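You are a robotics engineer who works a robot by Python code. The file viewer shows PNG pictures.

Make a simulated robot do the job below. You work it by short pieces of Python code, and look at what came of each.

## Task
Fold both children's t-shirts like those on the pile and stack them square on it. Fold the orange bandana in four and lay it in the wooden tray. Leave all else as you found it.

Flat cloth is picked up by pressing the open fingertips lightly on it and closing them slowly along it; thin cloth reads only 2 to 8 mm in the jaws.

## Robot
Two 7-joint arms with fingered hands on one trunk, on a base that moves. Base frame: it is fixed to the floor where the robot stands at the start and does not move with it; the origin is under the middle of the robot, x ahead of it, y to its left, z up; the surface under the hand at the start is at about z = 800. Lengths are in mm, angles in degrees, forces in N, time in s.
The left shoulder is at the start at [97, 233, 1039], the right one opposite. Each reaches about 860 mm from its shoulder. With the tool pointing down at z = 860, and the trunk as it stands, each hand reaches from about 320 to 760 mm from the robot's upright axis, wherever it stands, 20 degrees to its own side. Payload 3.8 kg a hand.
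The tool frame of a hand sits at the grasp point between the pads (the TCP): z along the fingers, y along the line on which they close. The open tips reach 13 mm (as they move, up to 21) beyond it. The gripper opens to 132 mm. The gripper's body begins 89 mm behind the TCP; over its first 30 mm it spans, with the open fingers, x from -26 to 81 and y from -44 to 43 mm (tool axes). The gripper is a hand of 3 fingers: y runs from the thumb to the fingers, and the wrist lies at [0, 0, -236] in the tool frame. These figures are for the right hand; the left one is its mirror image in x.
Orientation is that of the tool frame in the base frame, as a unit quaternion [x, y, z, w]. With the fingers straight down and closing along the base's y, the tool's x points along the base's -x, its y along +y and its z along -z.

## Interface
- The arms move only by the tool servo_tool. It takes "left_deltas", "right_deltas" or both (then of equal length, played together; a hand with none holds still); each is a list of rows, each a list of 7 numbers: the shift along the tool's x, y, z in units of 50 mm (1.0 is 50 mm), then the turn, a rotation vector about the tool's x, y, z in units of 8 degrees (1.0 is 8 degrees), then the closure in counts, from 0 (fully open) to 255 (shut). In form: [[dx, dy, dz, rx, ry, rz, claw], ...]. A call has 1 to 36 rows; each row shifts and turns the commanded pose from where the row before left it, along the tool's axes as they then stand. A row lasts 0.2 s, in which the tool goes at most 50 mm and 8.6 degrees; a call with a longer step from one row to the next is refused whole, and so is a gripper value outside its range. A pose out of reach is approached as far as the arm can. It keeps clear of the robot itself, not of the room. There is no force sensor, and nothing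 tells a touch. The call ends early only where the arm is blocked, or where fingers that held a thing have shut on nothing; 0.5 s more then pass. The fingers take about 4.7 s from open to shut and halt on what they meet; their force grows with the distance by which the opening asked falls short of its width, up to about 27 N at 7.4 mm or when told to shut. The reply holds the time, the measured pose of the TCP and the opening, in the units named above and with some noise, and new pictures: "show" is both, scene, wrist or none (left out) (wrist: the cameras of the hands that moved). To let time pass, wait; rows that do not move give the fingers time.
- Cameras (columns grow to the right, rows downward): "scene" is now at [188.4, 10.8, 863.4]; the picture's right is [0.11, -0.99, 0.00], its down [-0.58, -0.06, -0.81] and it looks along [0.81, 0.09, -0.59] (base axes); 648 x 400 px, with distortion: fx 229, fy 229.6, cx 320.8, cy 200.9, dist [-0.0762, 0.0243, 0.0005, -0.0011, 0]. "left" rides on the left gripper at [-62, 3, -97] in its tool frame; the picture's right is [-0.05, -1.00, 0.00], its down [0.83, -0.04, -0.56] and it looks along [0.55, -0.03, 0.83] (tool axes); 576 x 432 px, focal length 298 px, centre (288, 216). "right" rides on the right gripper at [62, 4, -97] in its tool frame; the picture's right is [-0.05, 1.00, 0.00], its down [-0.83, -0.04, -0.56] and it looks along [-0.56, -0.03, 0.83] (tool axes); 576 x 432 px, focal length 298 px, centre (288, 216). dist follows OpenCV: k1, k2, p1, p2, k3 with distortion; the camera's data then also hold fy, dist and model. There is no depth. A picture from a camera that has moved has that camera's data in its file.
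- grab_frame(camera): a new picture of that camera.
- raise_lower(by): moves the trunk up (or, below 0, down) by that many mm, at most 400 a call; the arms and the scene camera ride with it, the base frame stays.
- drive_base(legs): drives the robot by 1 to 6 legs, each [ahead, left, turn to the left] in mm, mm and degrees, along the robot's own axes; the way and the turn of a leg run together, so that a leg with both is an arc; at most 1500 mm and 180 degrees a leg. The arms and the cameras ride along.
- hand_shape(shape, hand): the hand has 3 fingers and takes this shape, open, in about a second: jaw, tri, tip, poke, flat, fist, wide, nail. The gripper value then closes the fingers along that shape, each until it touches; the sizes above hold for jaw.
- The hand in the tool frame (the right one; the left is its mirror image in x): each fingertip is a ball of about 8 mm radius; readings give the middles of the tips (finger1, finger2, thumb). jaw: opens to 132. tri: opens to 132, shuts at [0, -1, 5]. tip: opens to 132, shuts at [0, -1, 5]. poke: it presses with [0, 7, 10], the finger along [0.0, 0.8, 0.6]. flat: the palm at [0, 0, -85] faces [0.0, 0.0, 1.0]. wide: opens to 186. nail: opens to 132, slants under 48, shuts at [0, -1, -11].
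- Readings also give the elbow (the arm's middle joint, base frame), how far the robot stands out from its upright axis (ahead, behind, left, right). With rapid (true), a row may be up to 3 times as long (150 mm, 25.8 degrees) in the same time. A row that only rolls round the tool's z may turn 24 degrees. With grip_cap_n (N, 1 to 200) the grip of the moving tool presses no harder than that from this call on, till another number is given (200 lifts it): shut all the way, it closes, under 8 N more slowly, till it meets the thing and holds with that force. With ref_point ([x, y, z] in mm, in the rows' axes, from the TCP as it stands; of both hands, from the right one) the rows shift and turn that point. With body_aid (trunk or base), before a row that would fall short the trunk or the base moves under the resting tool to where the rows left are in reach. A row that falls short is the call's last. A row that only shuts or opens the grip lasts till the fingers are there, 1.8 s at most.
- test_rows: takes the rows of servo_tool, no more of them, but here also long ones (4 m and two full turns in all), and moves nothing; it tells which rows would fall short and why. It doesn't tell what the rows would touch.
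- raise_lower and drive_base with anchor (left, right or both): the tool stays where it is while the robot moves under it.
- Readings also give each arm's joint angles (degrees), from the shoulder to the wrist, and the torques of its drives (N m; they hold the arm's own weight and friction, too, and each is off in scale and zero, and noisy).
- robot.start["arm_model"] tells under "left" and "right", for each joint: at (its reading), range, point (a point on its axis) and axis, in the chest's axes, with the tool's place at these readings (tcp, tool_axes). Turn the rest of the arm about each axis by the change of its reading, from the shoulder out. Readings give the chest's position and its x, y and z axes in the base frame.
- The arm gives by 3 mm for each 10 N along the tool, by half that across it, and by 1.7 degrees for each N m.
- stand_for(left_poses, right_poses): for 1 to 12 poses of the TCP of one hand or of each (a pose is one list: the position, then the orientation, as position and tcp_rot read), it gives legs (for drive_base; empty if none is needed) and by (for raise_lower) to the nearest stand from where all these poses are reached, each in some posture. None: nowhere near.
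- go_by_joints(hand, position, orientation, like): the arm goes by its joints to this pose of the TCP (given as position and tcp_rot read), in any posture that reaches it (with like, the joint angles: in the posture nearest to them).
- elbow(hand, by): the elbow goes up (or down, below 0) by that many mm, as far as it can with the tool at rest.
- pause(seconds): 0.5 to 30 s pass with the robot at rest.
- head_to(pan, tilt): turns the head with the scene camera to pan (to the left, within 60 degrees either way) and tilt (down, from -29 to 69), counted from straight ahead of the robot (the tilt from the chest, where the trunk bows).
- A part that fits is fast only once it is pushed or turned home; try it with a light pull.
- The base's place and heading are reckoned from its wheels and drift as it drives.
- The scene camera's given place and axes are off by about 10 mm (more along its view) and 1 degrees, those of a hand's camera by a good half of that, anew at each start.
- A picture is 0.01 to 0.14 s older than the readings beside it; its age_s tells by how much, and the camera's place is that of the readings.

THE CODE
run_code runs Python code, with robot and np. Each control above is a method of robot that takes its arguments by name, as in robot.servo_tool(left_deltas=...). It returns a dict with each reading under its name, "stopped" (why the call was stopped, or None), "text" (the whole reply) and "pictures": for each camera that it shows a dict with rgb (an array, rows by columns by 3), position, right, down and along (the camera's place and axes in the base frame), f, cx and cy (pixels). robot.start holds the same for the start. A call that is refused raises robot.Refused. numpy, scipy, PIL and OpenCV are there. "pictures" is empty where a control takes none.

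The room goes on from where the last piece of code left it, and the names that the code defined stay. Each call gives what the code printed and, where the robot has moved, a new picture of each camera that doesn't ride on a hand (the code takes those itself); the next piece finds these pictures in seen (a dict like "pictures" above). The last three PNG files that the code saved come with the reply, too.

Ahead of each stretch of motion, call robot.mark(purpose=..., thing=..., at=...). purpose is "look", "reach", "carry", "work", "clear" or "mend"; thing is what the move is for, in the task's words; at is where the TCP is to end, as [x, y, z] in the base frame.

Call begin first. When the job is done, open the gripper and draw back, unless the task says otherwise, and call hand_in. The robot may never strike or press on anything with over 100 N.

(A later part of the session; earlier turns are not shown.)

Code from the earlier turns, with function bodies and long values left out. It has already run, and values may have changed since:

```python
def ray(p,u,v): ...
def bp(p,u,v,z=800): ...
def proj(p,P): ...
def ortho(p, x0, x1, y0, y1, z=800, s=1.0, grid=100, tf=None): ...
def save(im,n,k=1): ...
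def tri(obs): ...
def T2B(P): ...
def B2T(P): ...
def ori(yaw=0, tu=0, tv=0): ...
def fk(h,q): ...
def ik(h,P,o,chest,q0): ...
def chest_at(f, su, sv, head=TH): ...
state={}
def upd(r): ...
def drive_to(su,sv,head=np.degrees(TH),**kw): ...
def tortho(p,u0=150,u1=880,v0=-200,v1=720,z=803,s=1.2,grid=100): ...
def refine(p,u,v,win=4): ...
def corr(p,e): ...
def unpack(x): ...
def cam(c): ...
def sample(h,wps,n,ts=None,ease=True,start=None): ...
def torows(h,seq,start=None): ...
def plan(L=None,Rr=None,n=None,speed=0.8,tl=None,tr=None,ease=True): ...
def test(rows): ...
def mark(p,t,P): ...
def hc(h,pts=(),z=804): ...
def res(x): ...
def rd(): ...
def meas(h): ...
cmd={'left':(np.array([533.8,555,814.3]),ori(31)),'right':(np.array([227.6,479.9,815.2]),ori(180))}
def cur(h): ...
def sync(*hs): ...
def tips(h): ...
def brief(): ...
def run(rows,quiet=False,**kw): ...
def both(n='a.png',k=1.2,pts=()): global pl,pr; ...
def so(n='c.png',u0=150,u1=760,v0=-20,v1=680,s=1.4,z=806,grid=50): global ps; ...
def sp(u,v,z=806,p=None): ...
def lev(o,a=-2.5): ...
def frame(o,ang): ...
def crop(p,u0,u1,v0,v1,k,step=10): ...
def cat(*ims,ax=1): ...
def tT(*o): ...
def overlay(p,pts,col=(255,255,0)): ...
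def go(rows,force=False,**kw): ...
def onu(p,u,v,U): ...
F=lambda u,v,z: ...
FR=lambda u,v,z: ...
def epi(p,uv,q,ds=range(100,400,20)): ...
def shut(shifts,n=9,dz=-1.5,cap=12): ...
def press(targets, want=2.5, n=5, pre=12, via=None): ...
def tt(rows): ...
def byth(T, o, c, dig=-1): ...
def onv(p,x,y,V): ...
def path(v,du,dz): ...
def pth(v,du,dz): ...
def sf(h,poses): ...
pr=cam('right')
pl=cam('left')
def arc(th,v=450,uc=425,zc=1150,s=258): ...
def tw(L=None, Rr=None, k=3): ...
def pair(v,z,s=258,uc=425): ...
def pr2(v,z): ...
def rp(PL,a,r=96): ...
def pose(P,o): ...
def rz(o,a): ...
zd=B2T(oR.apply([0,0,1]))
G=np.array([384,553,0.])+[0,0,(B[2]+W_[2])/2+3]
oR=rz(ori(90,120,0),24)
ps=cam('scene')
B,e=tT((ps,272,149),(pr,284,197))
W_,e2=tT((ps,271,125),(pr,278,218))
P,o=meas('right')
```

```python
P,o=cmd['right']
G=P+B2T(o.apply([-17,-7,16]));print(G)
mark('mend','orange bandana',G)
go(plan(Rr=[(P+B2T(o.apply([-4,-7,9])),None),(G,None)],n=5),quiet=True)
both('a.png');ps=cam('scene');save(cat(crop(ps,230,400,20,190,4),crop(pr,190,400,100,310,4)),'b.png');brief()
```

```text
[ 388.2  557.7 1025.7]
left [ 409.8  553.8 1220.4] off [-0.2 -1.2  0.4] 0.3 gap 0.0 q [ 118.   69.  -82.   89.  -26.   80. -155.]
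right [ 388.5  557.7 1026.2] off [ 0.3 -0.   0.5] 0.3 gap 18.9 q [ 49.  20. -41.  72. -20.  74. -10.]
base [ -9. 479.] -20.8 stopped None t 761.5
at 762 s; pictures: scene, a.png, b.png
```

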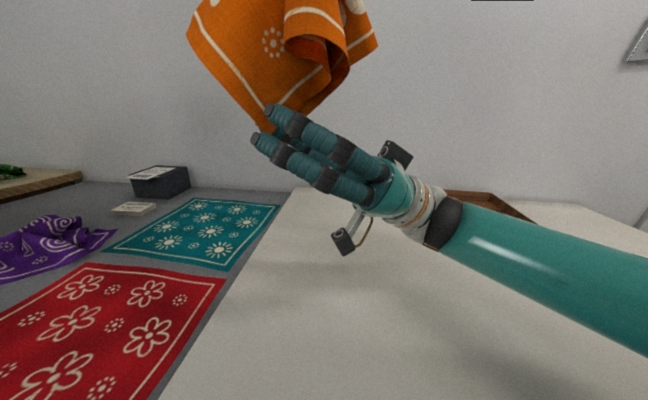

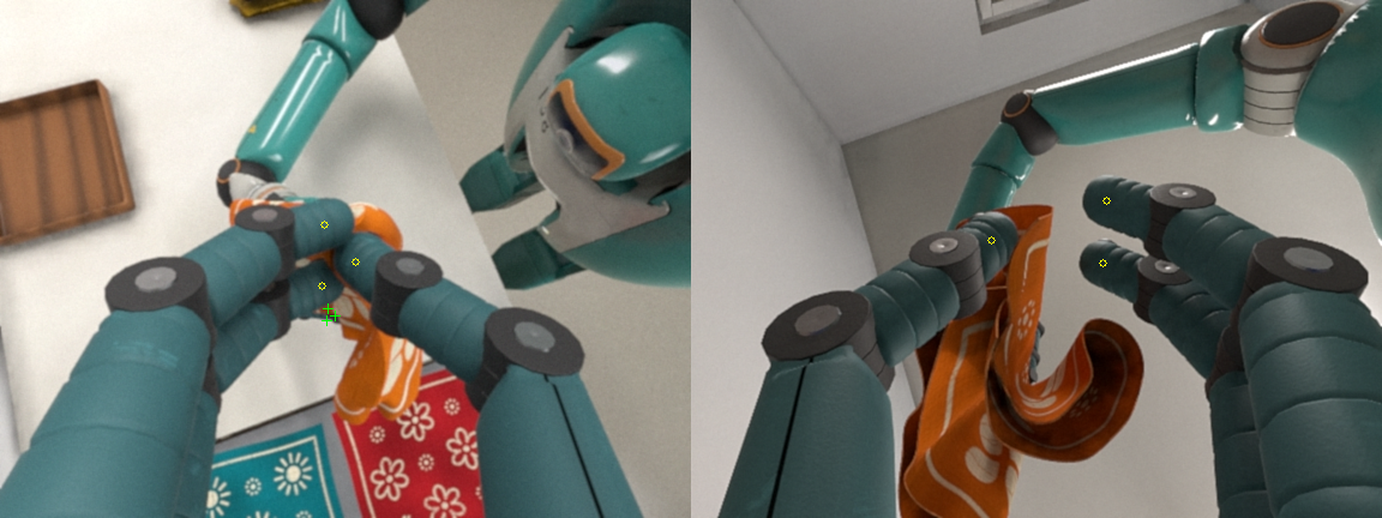

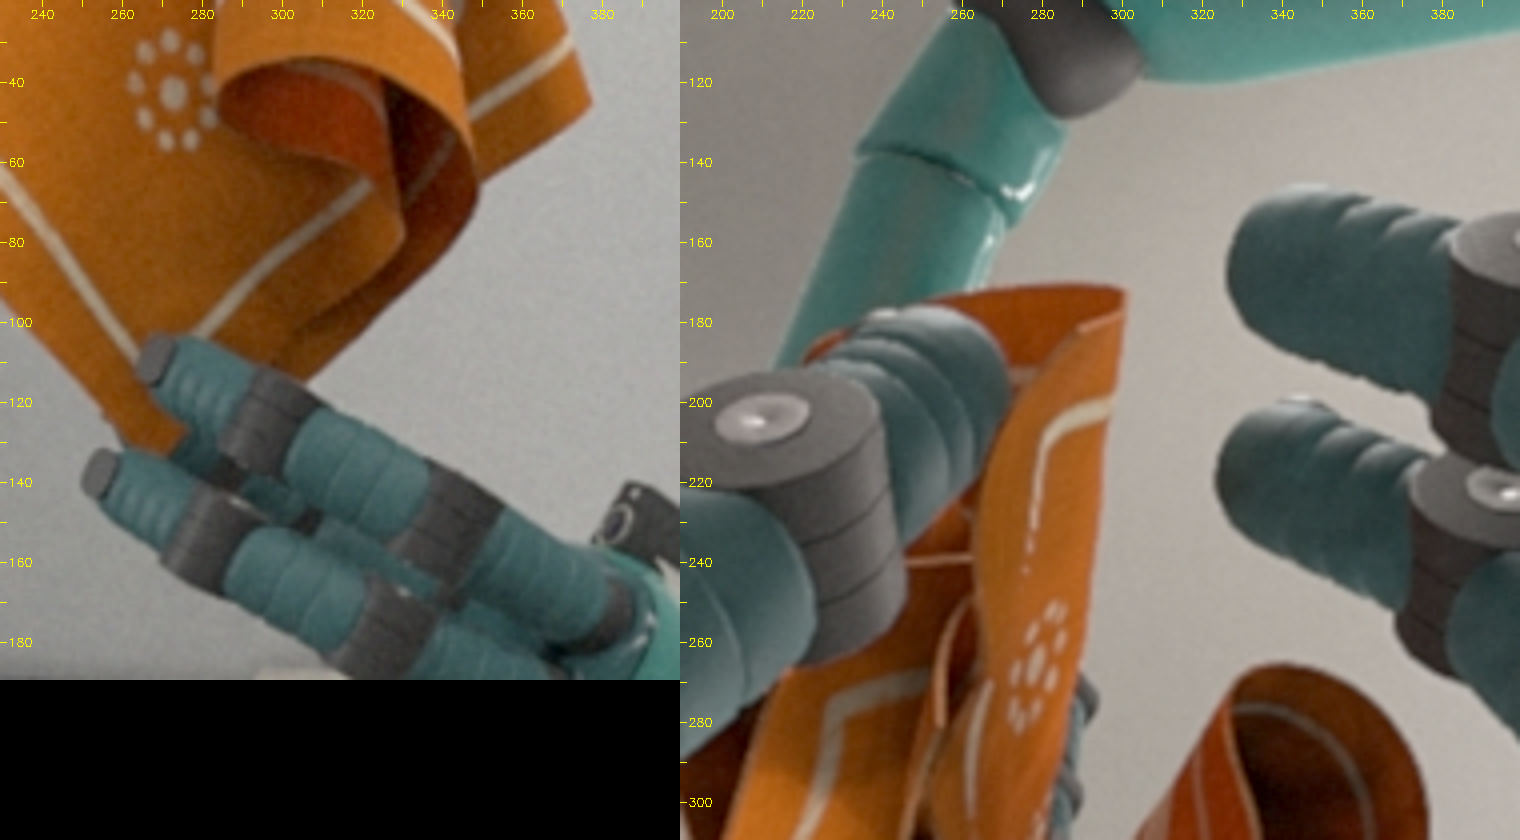

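```python
P,o=cmd['right']
G=P+B2T(o.apply([-1,0,4]))
mark('mend','orange bandana',G)
go(plan(Rr=[(G,None,226),(G+B2T(o.apply([0,-1,0])),None,255)],n=6,tr=[.3,1],ease=False),quiet=True,grip_cap_n=15)
both('a.png');ps=cam('scene');save(cat(crop(ps,230,400,20,190,4),crop(pr,190,400,100,310,4)),'b.png');brief()
```

```text
left [ 409.8  553.8 1220.5] off [-0.2 -1.2  0.5] 0.3 gap 0.0 q [ 118.   69.  -82.   89.  -26.   80. -155.]
right [ 388.5  561.4 1028.7] off [0.6 0.6 0.1] 0.3 gap 3.3 q [ 49.  19. -41.  72. -20.  74. -10.]
base [ -9. 479.] -20.8 stopped None t 764.1
at 764 s; pictures: scene, a.png, b.png
```

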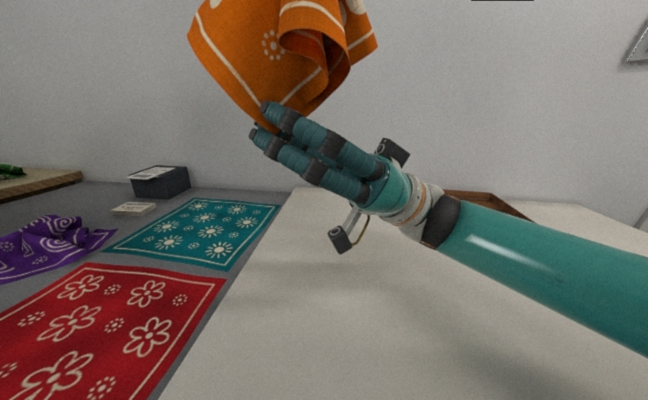

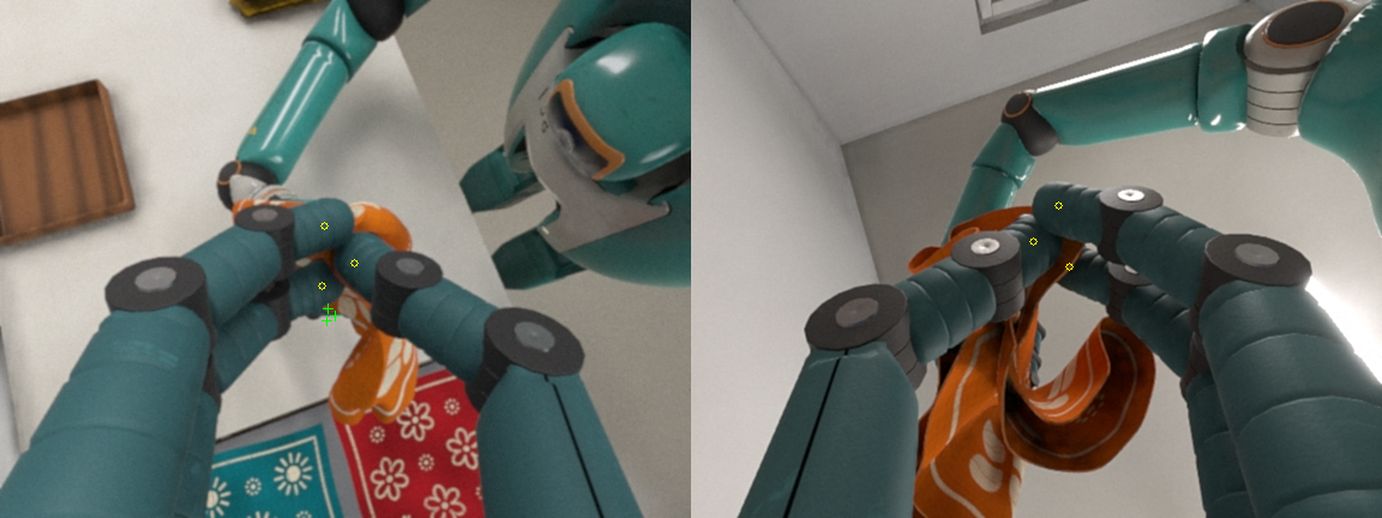

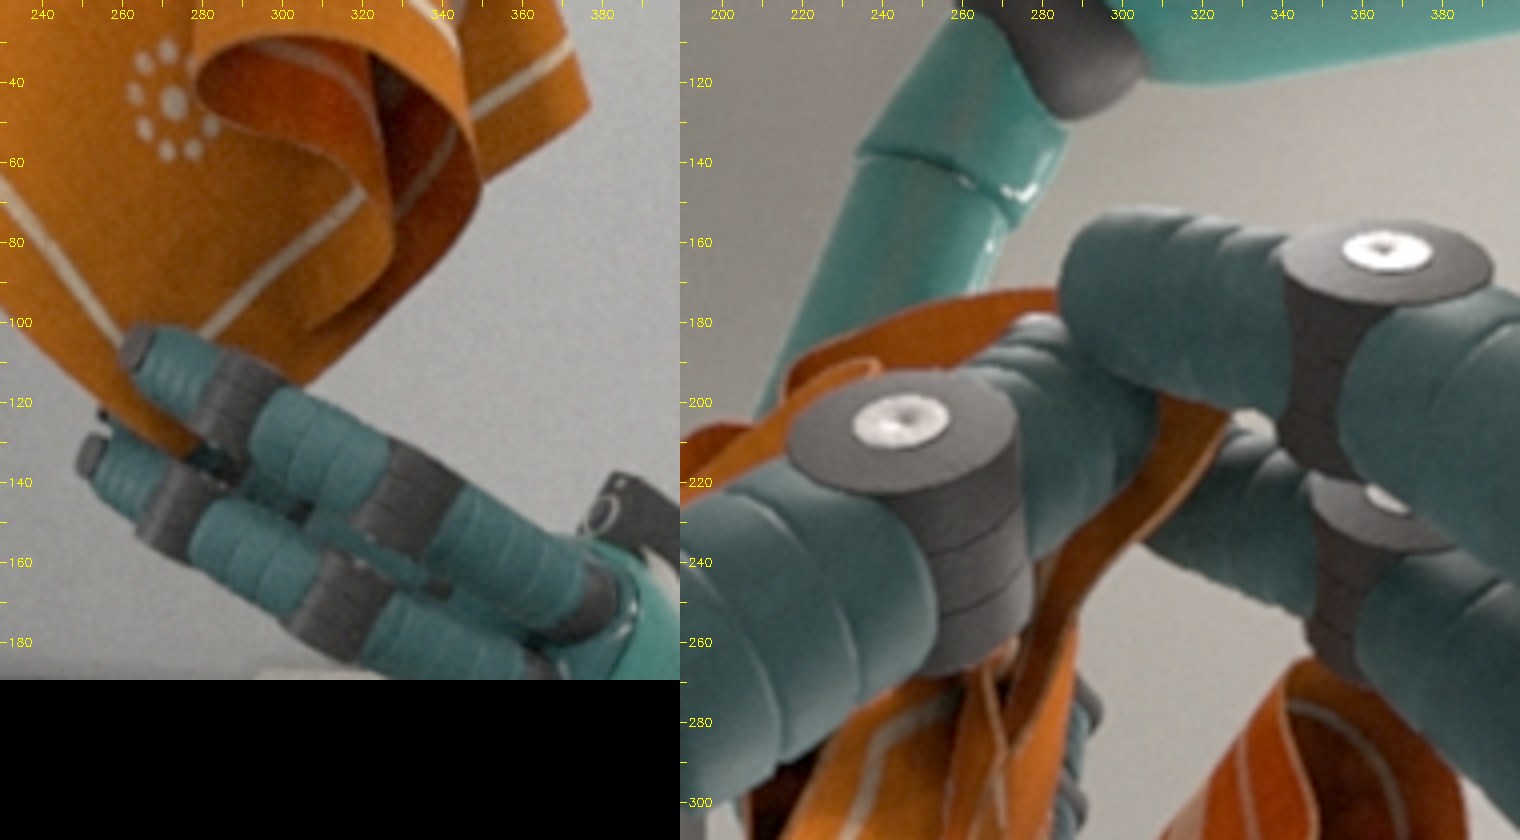

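```python
L=[((410,575,1192),ori(-100,-48,0)),((410,582,1145),ori(-90,-55,0)),((410,565,1122),ori(-90,-60,0))]
Rr=[((390,480,1068),rz(ori(90,92,0),15)),((402,428,1168),ori(100,55,-6)),((425,445,1255),ori(105,22,-18))]
mark('mend','orange bandana',Rr[-1][0])
ts=[.33,.67,1]
rows=plan(L=L,Rr=Rr,tl=ts,tr=ts,speed=0.95);print(len(rows['left']))
go(rows)
upd(robot.head_to(pan=0,tilt=12))
both('a.png')
```

```text
20
left [ 409.9  564.4 1123.2] off [-0.1 -0.6  1.2] 0.2 gap 0.0 q [ 103.   85.  -86.  114.  -22.   44. -158.]
right [ 425.9  446.2 1254.8] off [ 0.9  1.2 -0.2] 0.3 gap 0.6 q [122.  60. -62. 102. -69.  84.  61.]
base [ -9. 479.] -20.8 stopped None t 768.9
at 770 s; pictures: scene, a.png
```

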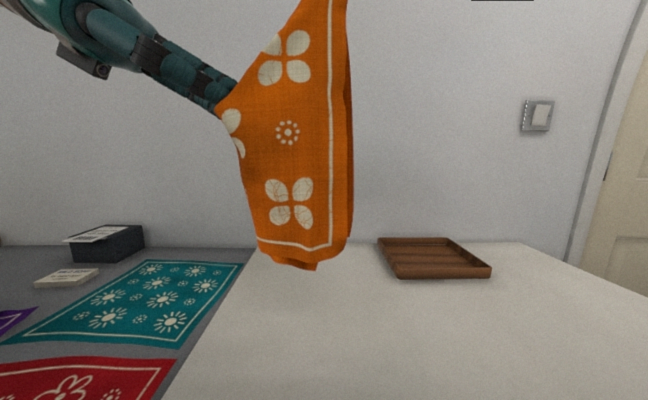

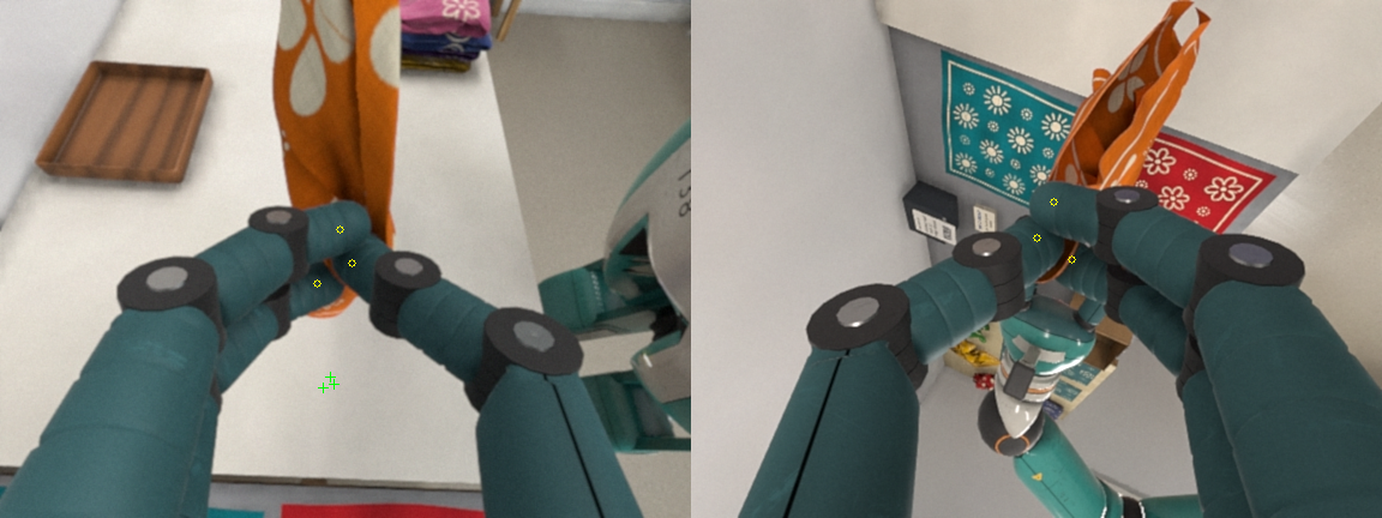

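```python
mark('clear','orange bandana',(400,610,1060))
go(plan(L=[((410,562,1118),None,215),((400,610,1070),ori(-75,-58,-8),200)],n=10,tl=[.4,1]))
both('a.png');ps=cam('scene');save(crop(ps,260,440,0,350,3),'b.png')
```

```text
left [ 399.3  608.9 1070.2] off [-0.7 -1.1  0.2] 0.2 gap 27.0 q [  97.   93.  -90.  122.  -25.   36. -153.]
right [ 425.7  445.2 1255.7] off [0.7 0.2 0.7] 0.3 gap 0.6 q [122.  60. -62. 102. -69.  84.  61.]
base [ -9. 479.] -20.8 stopped None t 772.5
at 773 s; pictures: scene, a.png, b.png
```

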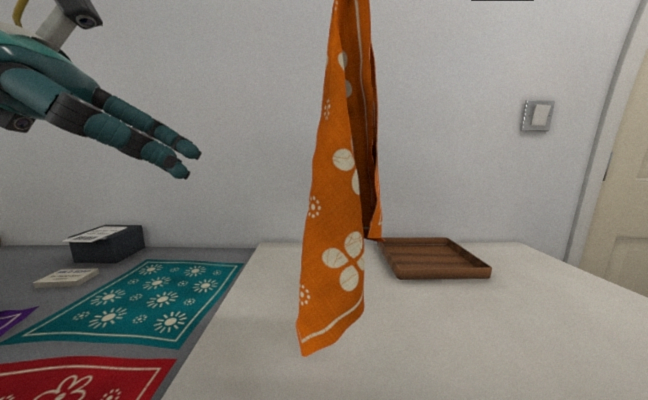

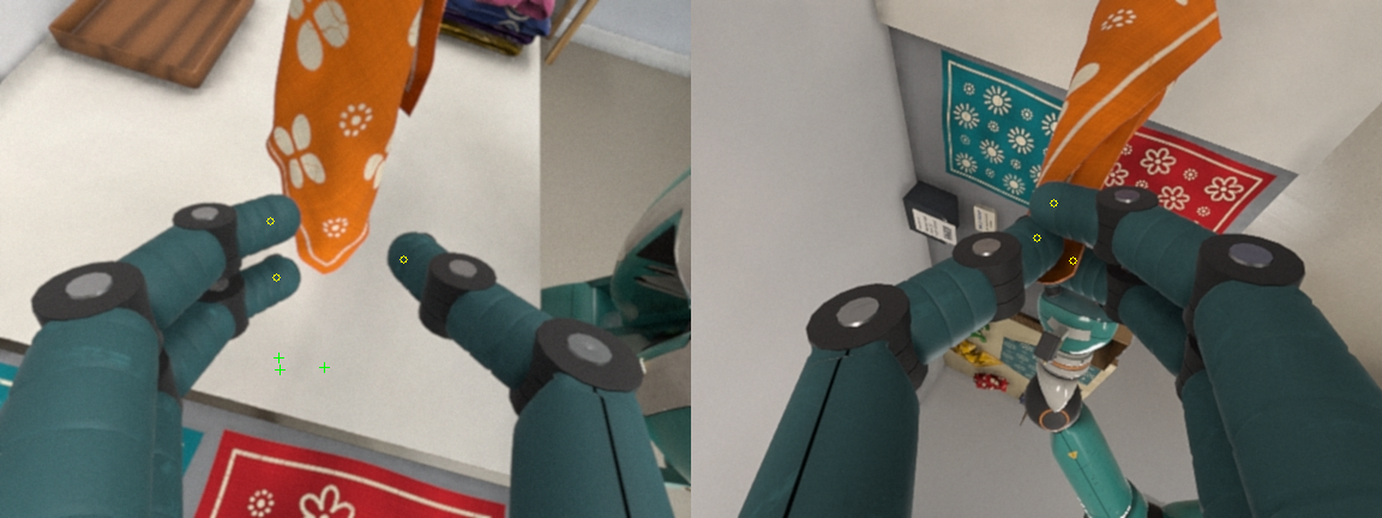

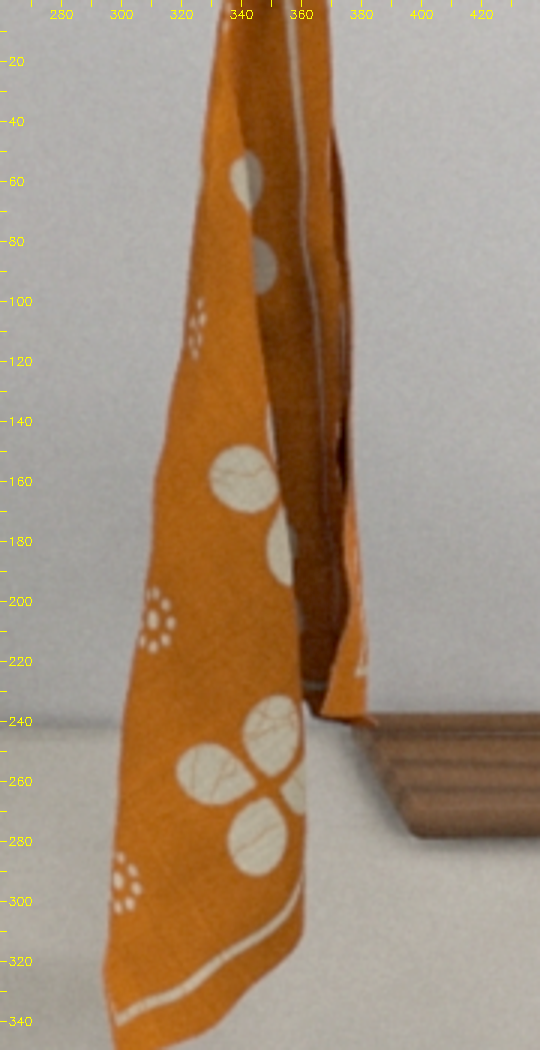

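```python
save(cat(crop(ps,345,400,170,260,8),crop(pl,300,390,0,110,6)),'a.png')
save(crop(pr,270,470,0,260,4),'b.png')
for a in [(368,238),(385,241),(382,238),(364,238)]:
    print(a,tT((ps,a[0]+3,a[1]+10),(pl,341,96)),tT((ps,a[0]+3,a[1]+10),(pr,441,33)))
for t in tips('left'): print(np.round(t),np.round(proj(ps,T2B(t))))
```

```text
(368, 238) (array([374.7, 437.9, 995.9]), [array([-3. ,  3.5]), array([ 0.8, -4.7])]) (array([ 378.6,  449.2, 1003.6]), [array([-16.6,  -6.8]), array([ 15. , -16.3])])
(385, 241) (array([373.8, 425.9, 990.6]), [array([-6. ,  6.8]), array([ 1.8, -8.9])]) (array([ 375.2,  442.5, 1005.6]), [array([-24.8, -10.5]), array([ 23.7, -23. ])])
(382, 238) (array([374.2, 428.6, 993. ]), [array([-6.1,  6.9]), array([ 1.9, -9.1])]) (array([ 376.2,  443.3, 1007. ]), [array([-23. ,  -9.6]), array([ 21.7, -21.7])])
(364, 238) (array([374.9, 440.6, 996.7]), [array([-2.1,  2.5]), array([ 0.5, -3.4])]) (array([ 379.2,  450.9, 1002.7]), [array([-14.8,  -6. ]), array([ 13.2, -14.6])])
[ 424.  603. 1076.] [193. 153.]
[ 419.  614. 1055.] [182. 175.]
[ 378.  601. 1070.] [166. 160.]
at 773 s; pictures: a.png, b.png
```

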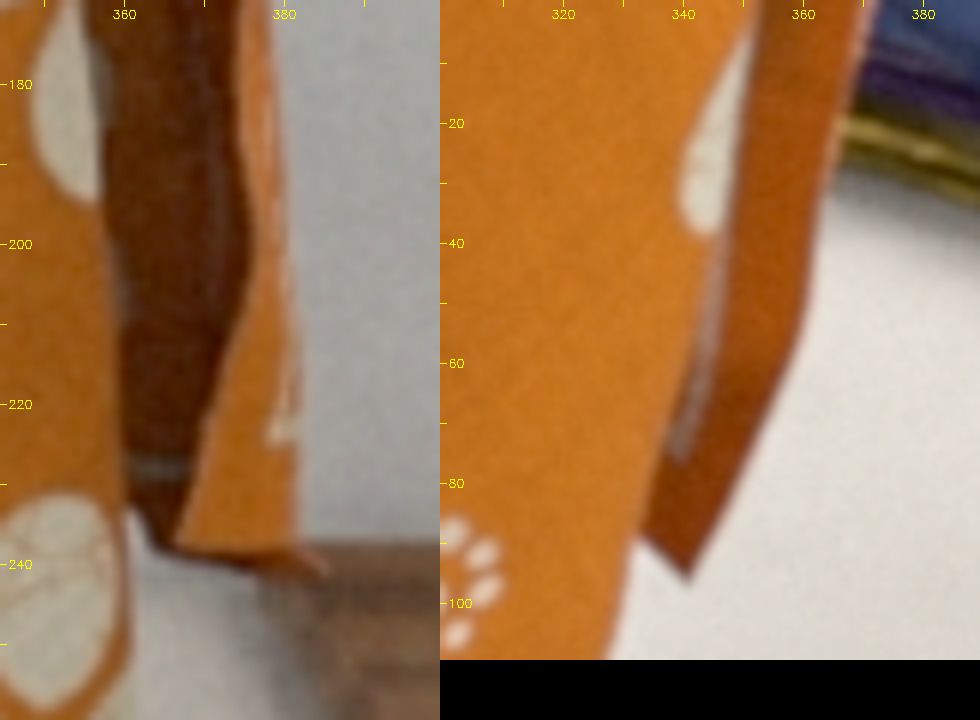

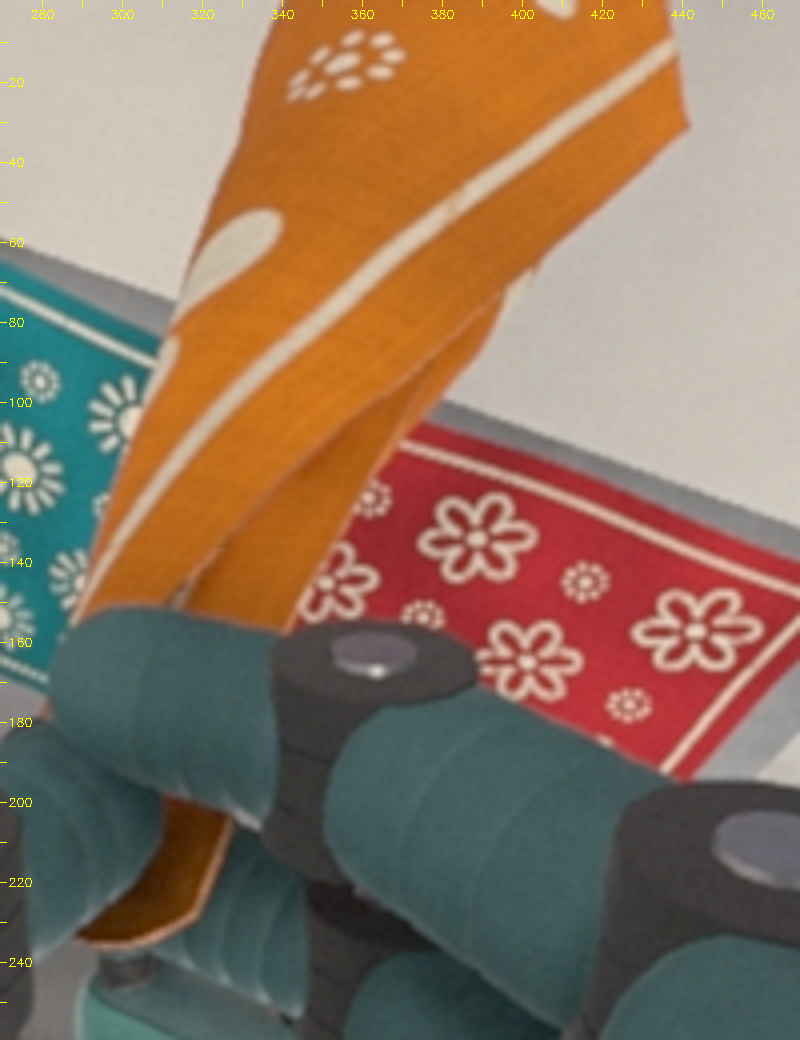

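```python
mark('look','orange bandana',cmd['right'][0])
upd(robot.head_to(pan=0,tilt=-14))
ps=cam('scene');save(crop(ps,290,450,0,380,4),'b.png')
print(np.round(tips('right')),[np.round(proj(ps,T2B(t))) for t in tips('right')])
```

```text
[[ 429.  435. 1249.]
 [ 417.  456. 1251.]
 [ 430.  446. 1256.]] [array([361.,  58.]), array([343.,  48.]), array([350.,  52.])]
at 774 s; pictures: scene, b.png
```

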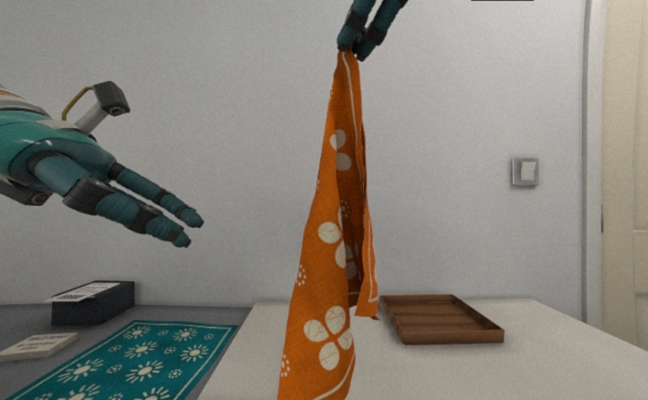

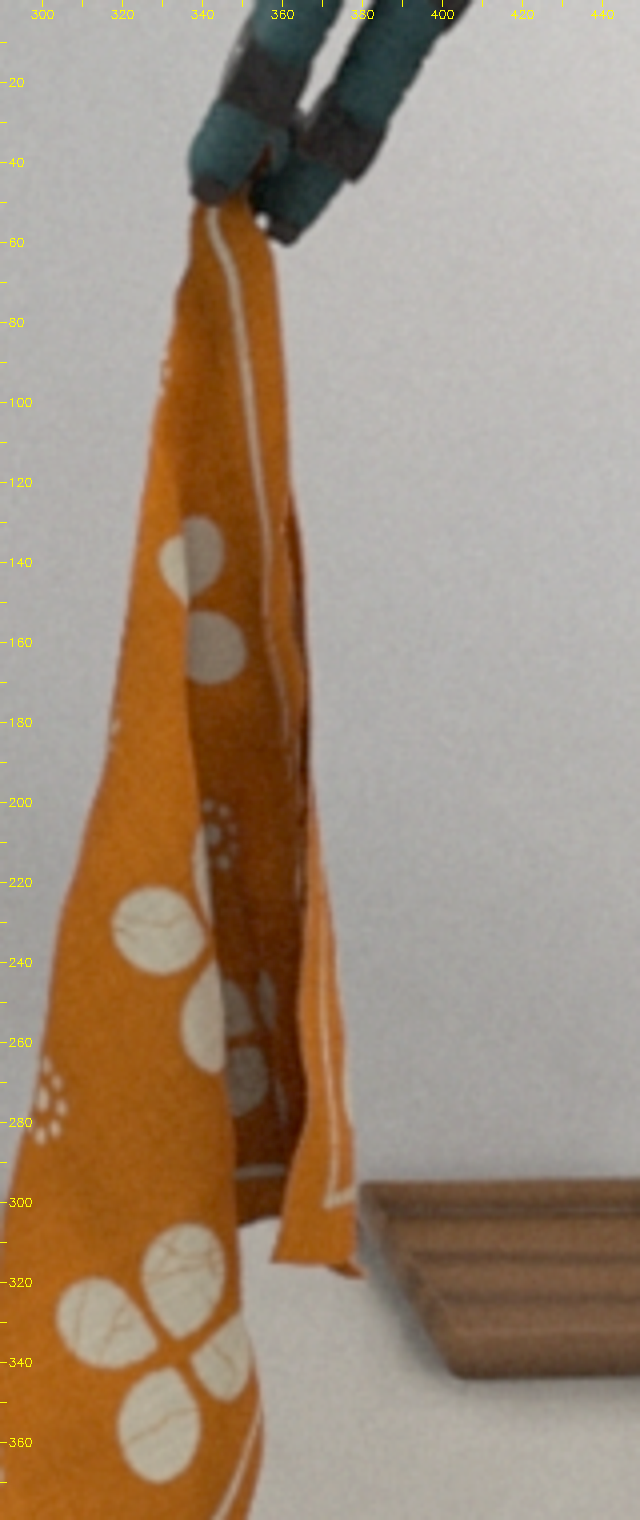

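```python
mark('work','orange bandana',(440,440,1255))
L=[((375,590,1020),rz(ori(-90,-68,0),30),205)]
Rr=[((440,440,1255),ori(205,20,-20))]
go(plan(L=L,Rr=Rr,n=14))
upd(robot.head_to(pan=0,tilt=8))
both('a.png');ps=cam('scene');save(cat(crop(ps,270,430,60,370,3),crop(pl,220,420,0,310,3)),'b.png')
```

```text
left [ 374.8  588.4 1020.1] off [-0.2 -1.6  0.1] 0.3 gap 25.5 q [  87.   95.  -98.  143.  -39.   -8. -150.]
right [ 440.7  440.7 1255.7] off [0.7 0.7 0.7] 0.2 gap 0.6 q [117.  57. -55. 100. -75.  90. -39.]
base [ -9. 479.] -20.8 stopped None t 778.1
at 779 s; pictures: scene, a.png, b.png
```

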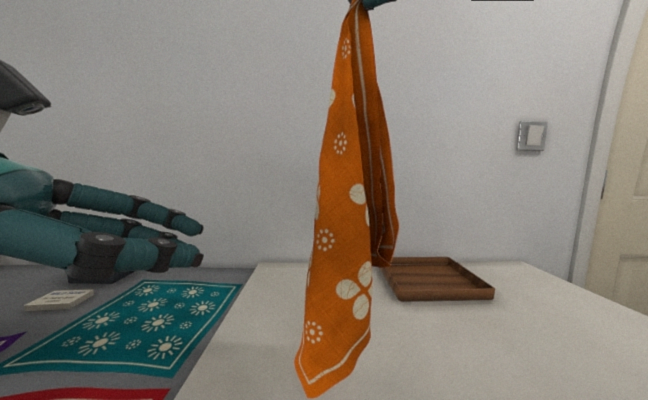

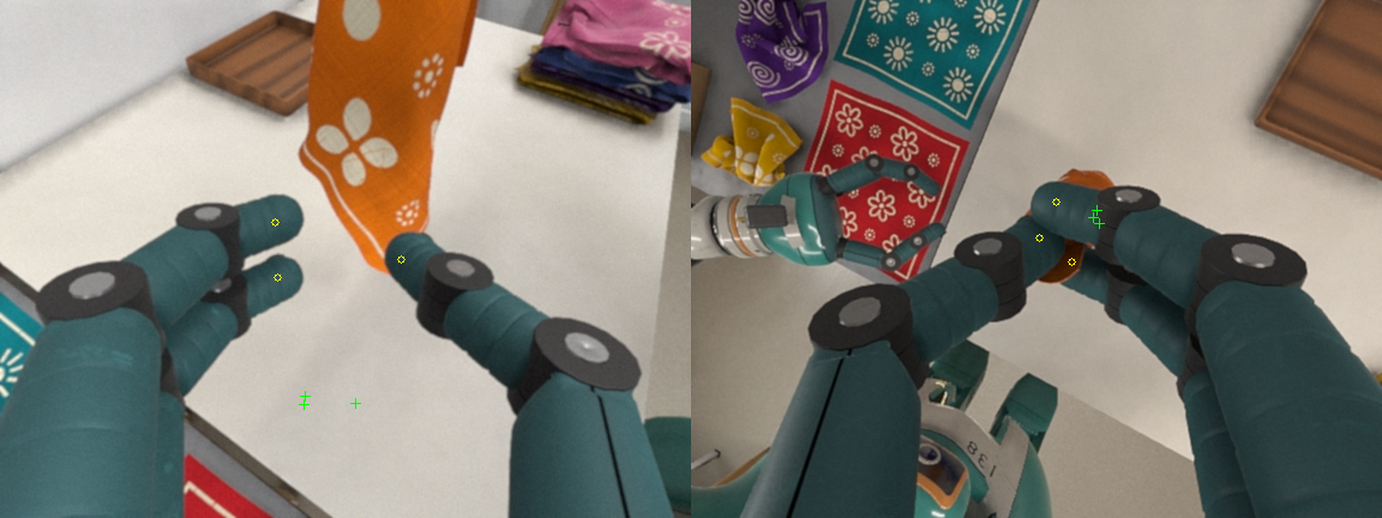

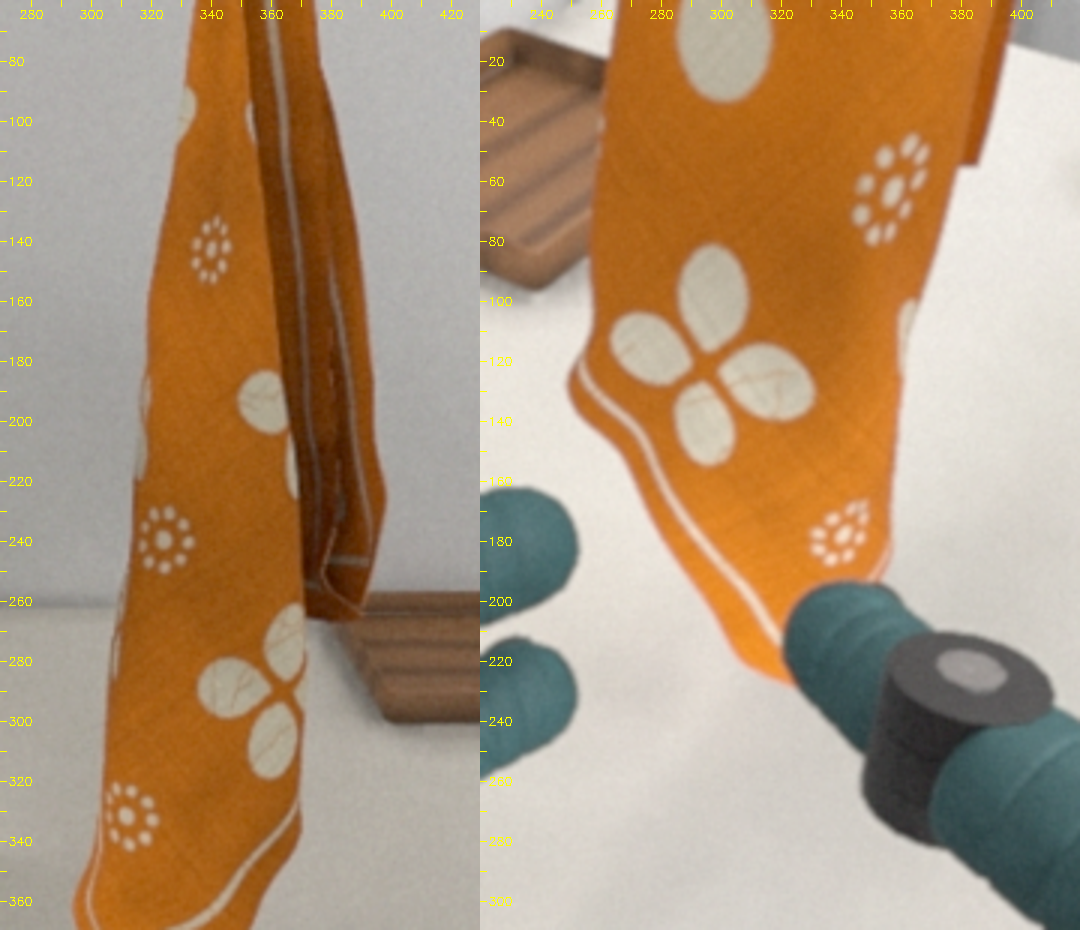

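```python
upd(robot.pause(seconds=1.5))
both('a.png');ps=cam('scene');save(cat(crop(ps,300,430,0,290,4),crop(pr,240,400,100,280,5)),'b.png')
```

```text
at 781 s; pictures: scene, a.png, b.png
```

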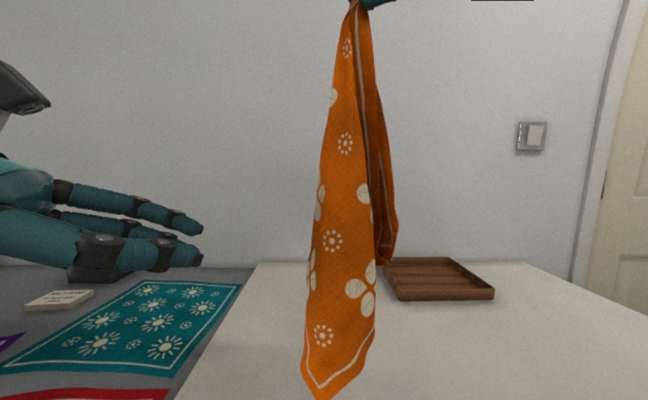

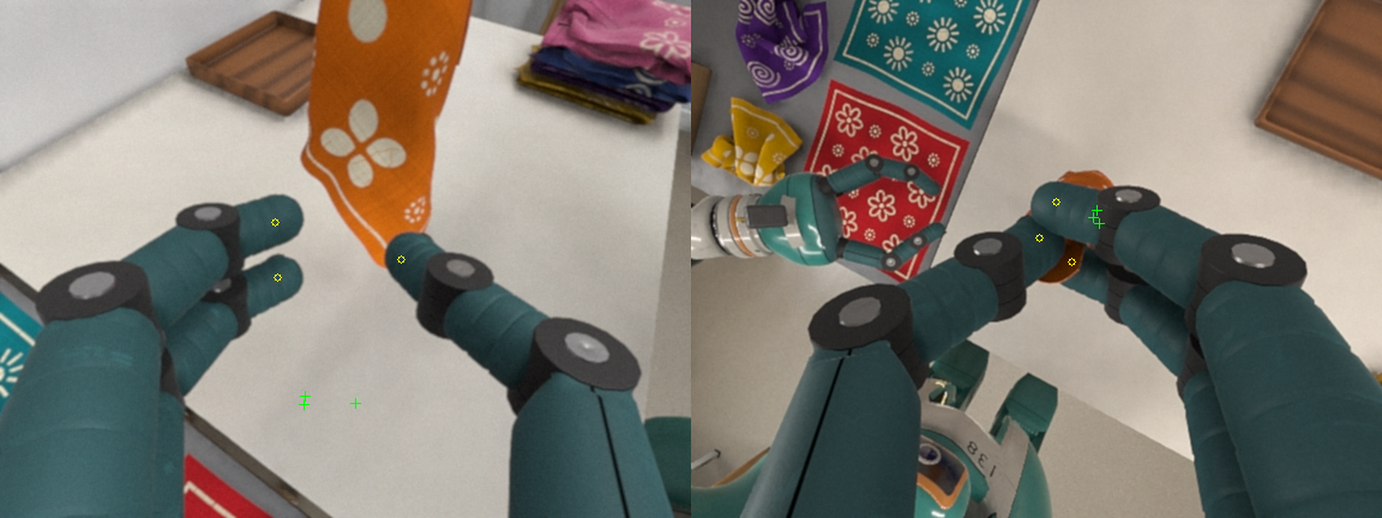

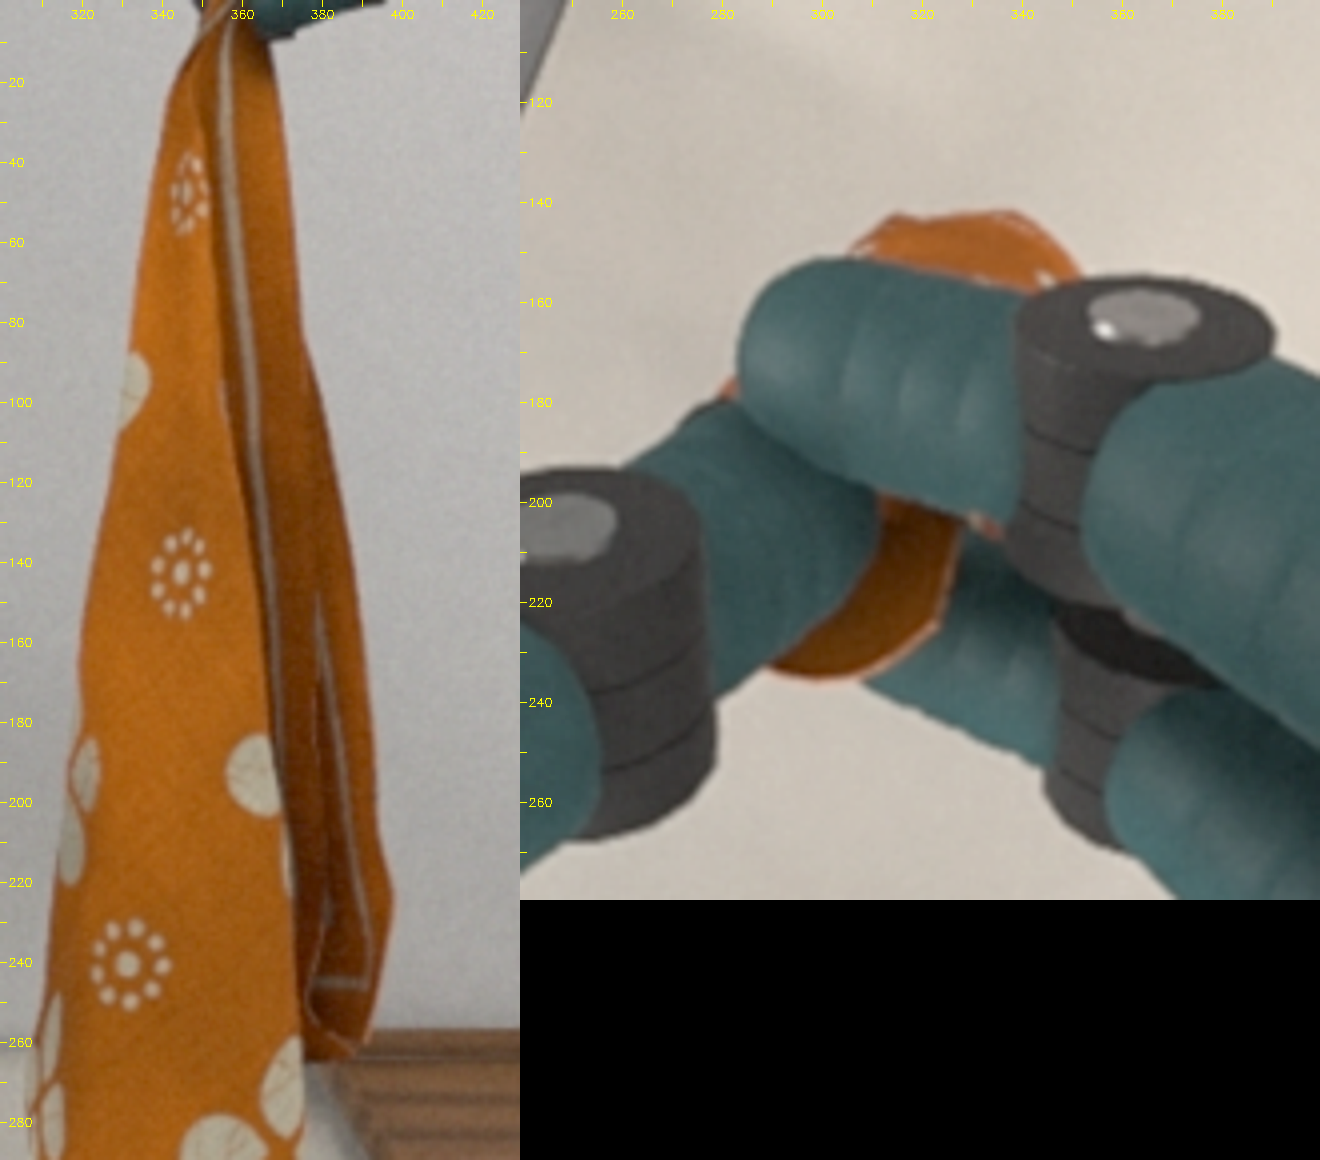

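```python
mark('work','orange bandana',(450,450,1255))
Rr=[((445,445,1255),ori(115,15,-24)),((450,450,1255),ori(25,8,-28))]
L=[((372,590,1020),None),((370,590,1020),None)]
rows=plan(Rr=Rr,n=22);print(tt(rows))
go(rows)
upd(robot.pause(seconds=1.0))
both('a.png');ps=cam('scene');save(cat(crop(ps,270,430,60,370,3),crop(pl,220,420,0,310,3)),'b.png')
```

```text
OK
left [ 374.6  588.6 1019.9] off [-0.4 -1.4 -0.1] 0.2 gap 25.5 q [  87.   95.  -98.  143.  -39.   -8. -150.]
right [ 450.9  450.5 1256.2] off [0.9 0.5 1.2] 0.3 gap 0.6 q [132.  54. -72.  99. -78.  88. 143.]
base [ -9. 479.] -20.8 stopped None t 787.3
at 788 s; pictures: scene, a.png, b.png
```

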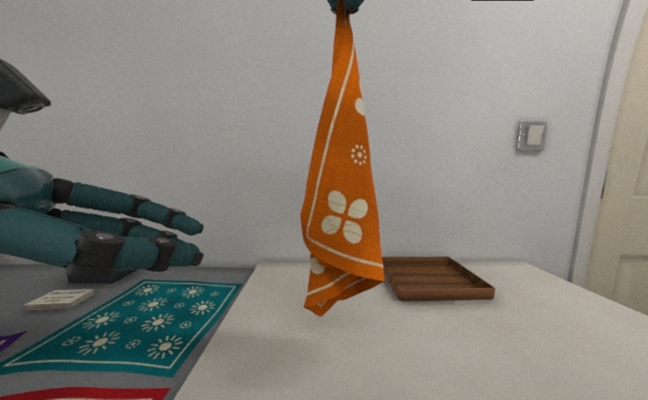

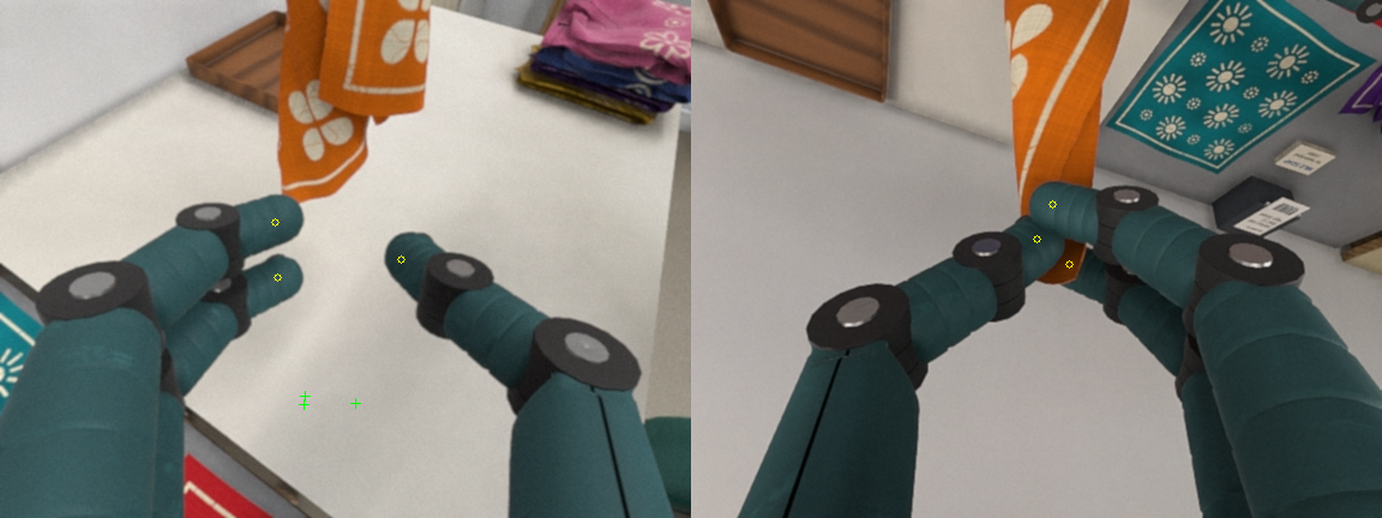

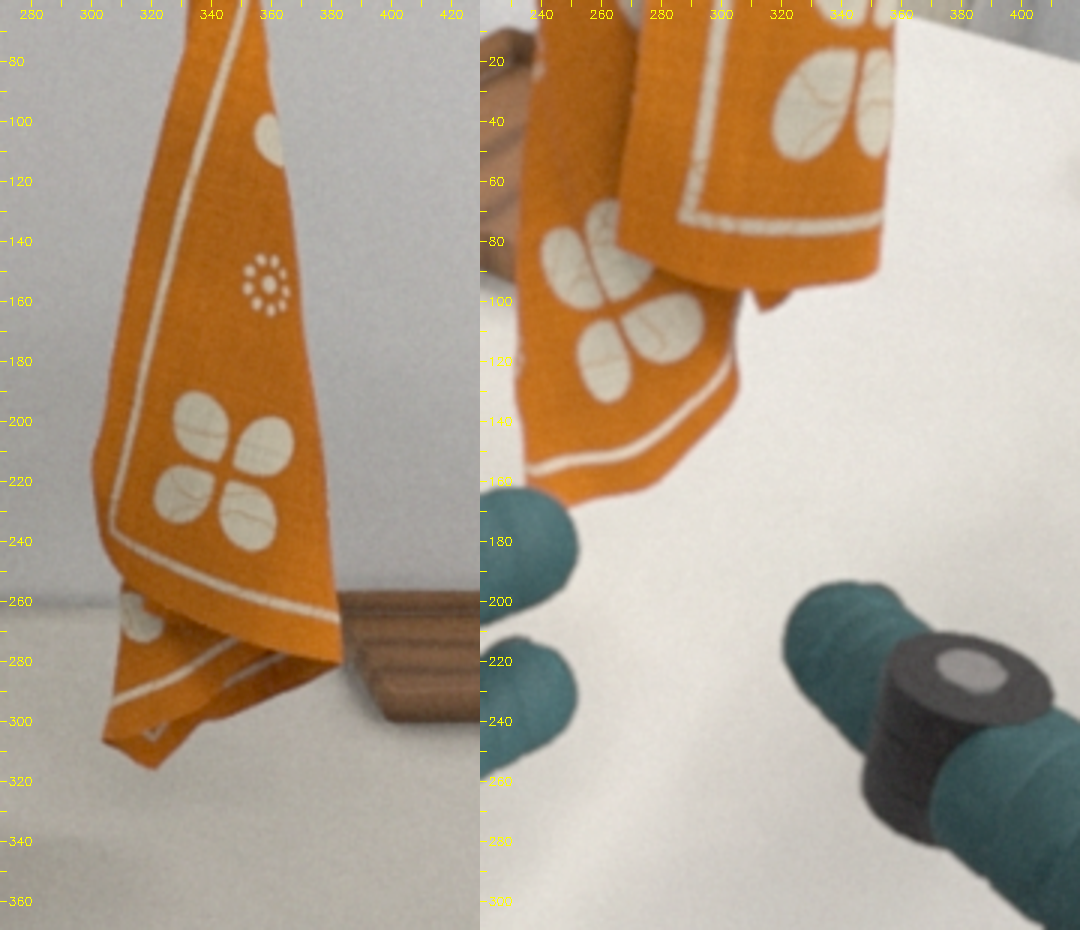

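```python
for t in tips('left'): print(np.round(t),np.round(proj(ps,T2B(t))))
save(cat(crop(ps,150,390,180,290,5),crop(pl,240,370,0,110,5),ax=0),'a.png')
ox,oy=2,9
print('white',tT((ps,307+ox,236+oy),(pl,287,72)))
print('flower',tT((ps,343+ox,217+oy),(pl,347,12)))
for y in (243,248,252): print('tip',tT((ps,305+ox+(y-243)*0.6,y+oy),(pl,265,82)))
print(epi(pl,(265,82),ps,range(180,260,10)))
```

```text
[ 397.  591. 1030.] [196. 229.]
[ 394.  598. 1007.] [189. 255.]
[ 358.  574. 1019.] [192. 258.]
white (array([ 432.4,  487.3, 1009.2]), [array([ 2. , -4.7]), array([0.2, 9.1])])
flower (array([ 412.6,  452.1, 1036.3]), [array([ 2. , -6.4]), array([-1.4, 12.5])])
tip (array([447.8, 489.6, 996.7]), [array([ 2.3, -5.3]), array([ 0.7, 10.1])])
tip (array([450.2, 485.6, 991.7]), [array([ 2.9, -6.8]), array([ 1.1, 12.6])])
tip (array([452.1, 482.3, 987.6]), [array([ 3.3, -8. ]), array([ 1.4, 14.6])])
[(array([ 428.,  519., 1026.]), array([280., 226.])), (array([ 433.,  512., 1021.]), array([287., 229.])), (array([ 438.,  505., 1016.]), array([295., 233.])), (array([ 443.,  498., 1010.]), array([301., 236.])), (array([ 447.,  491., 1005.]), array([308., 240.])), (array([ 452.,  484., 1000.]), array([314., 243.])), (array([457., 477., 995.]), array([320., 246.])), (array([462., 470., 990.]), array([326., 249.]))]
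at 788 s; pictures: a.png
```

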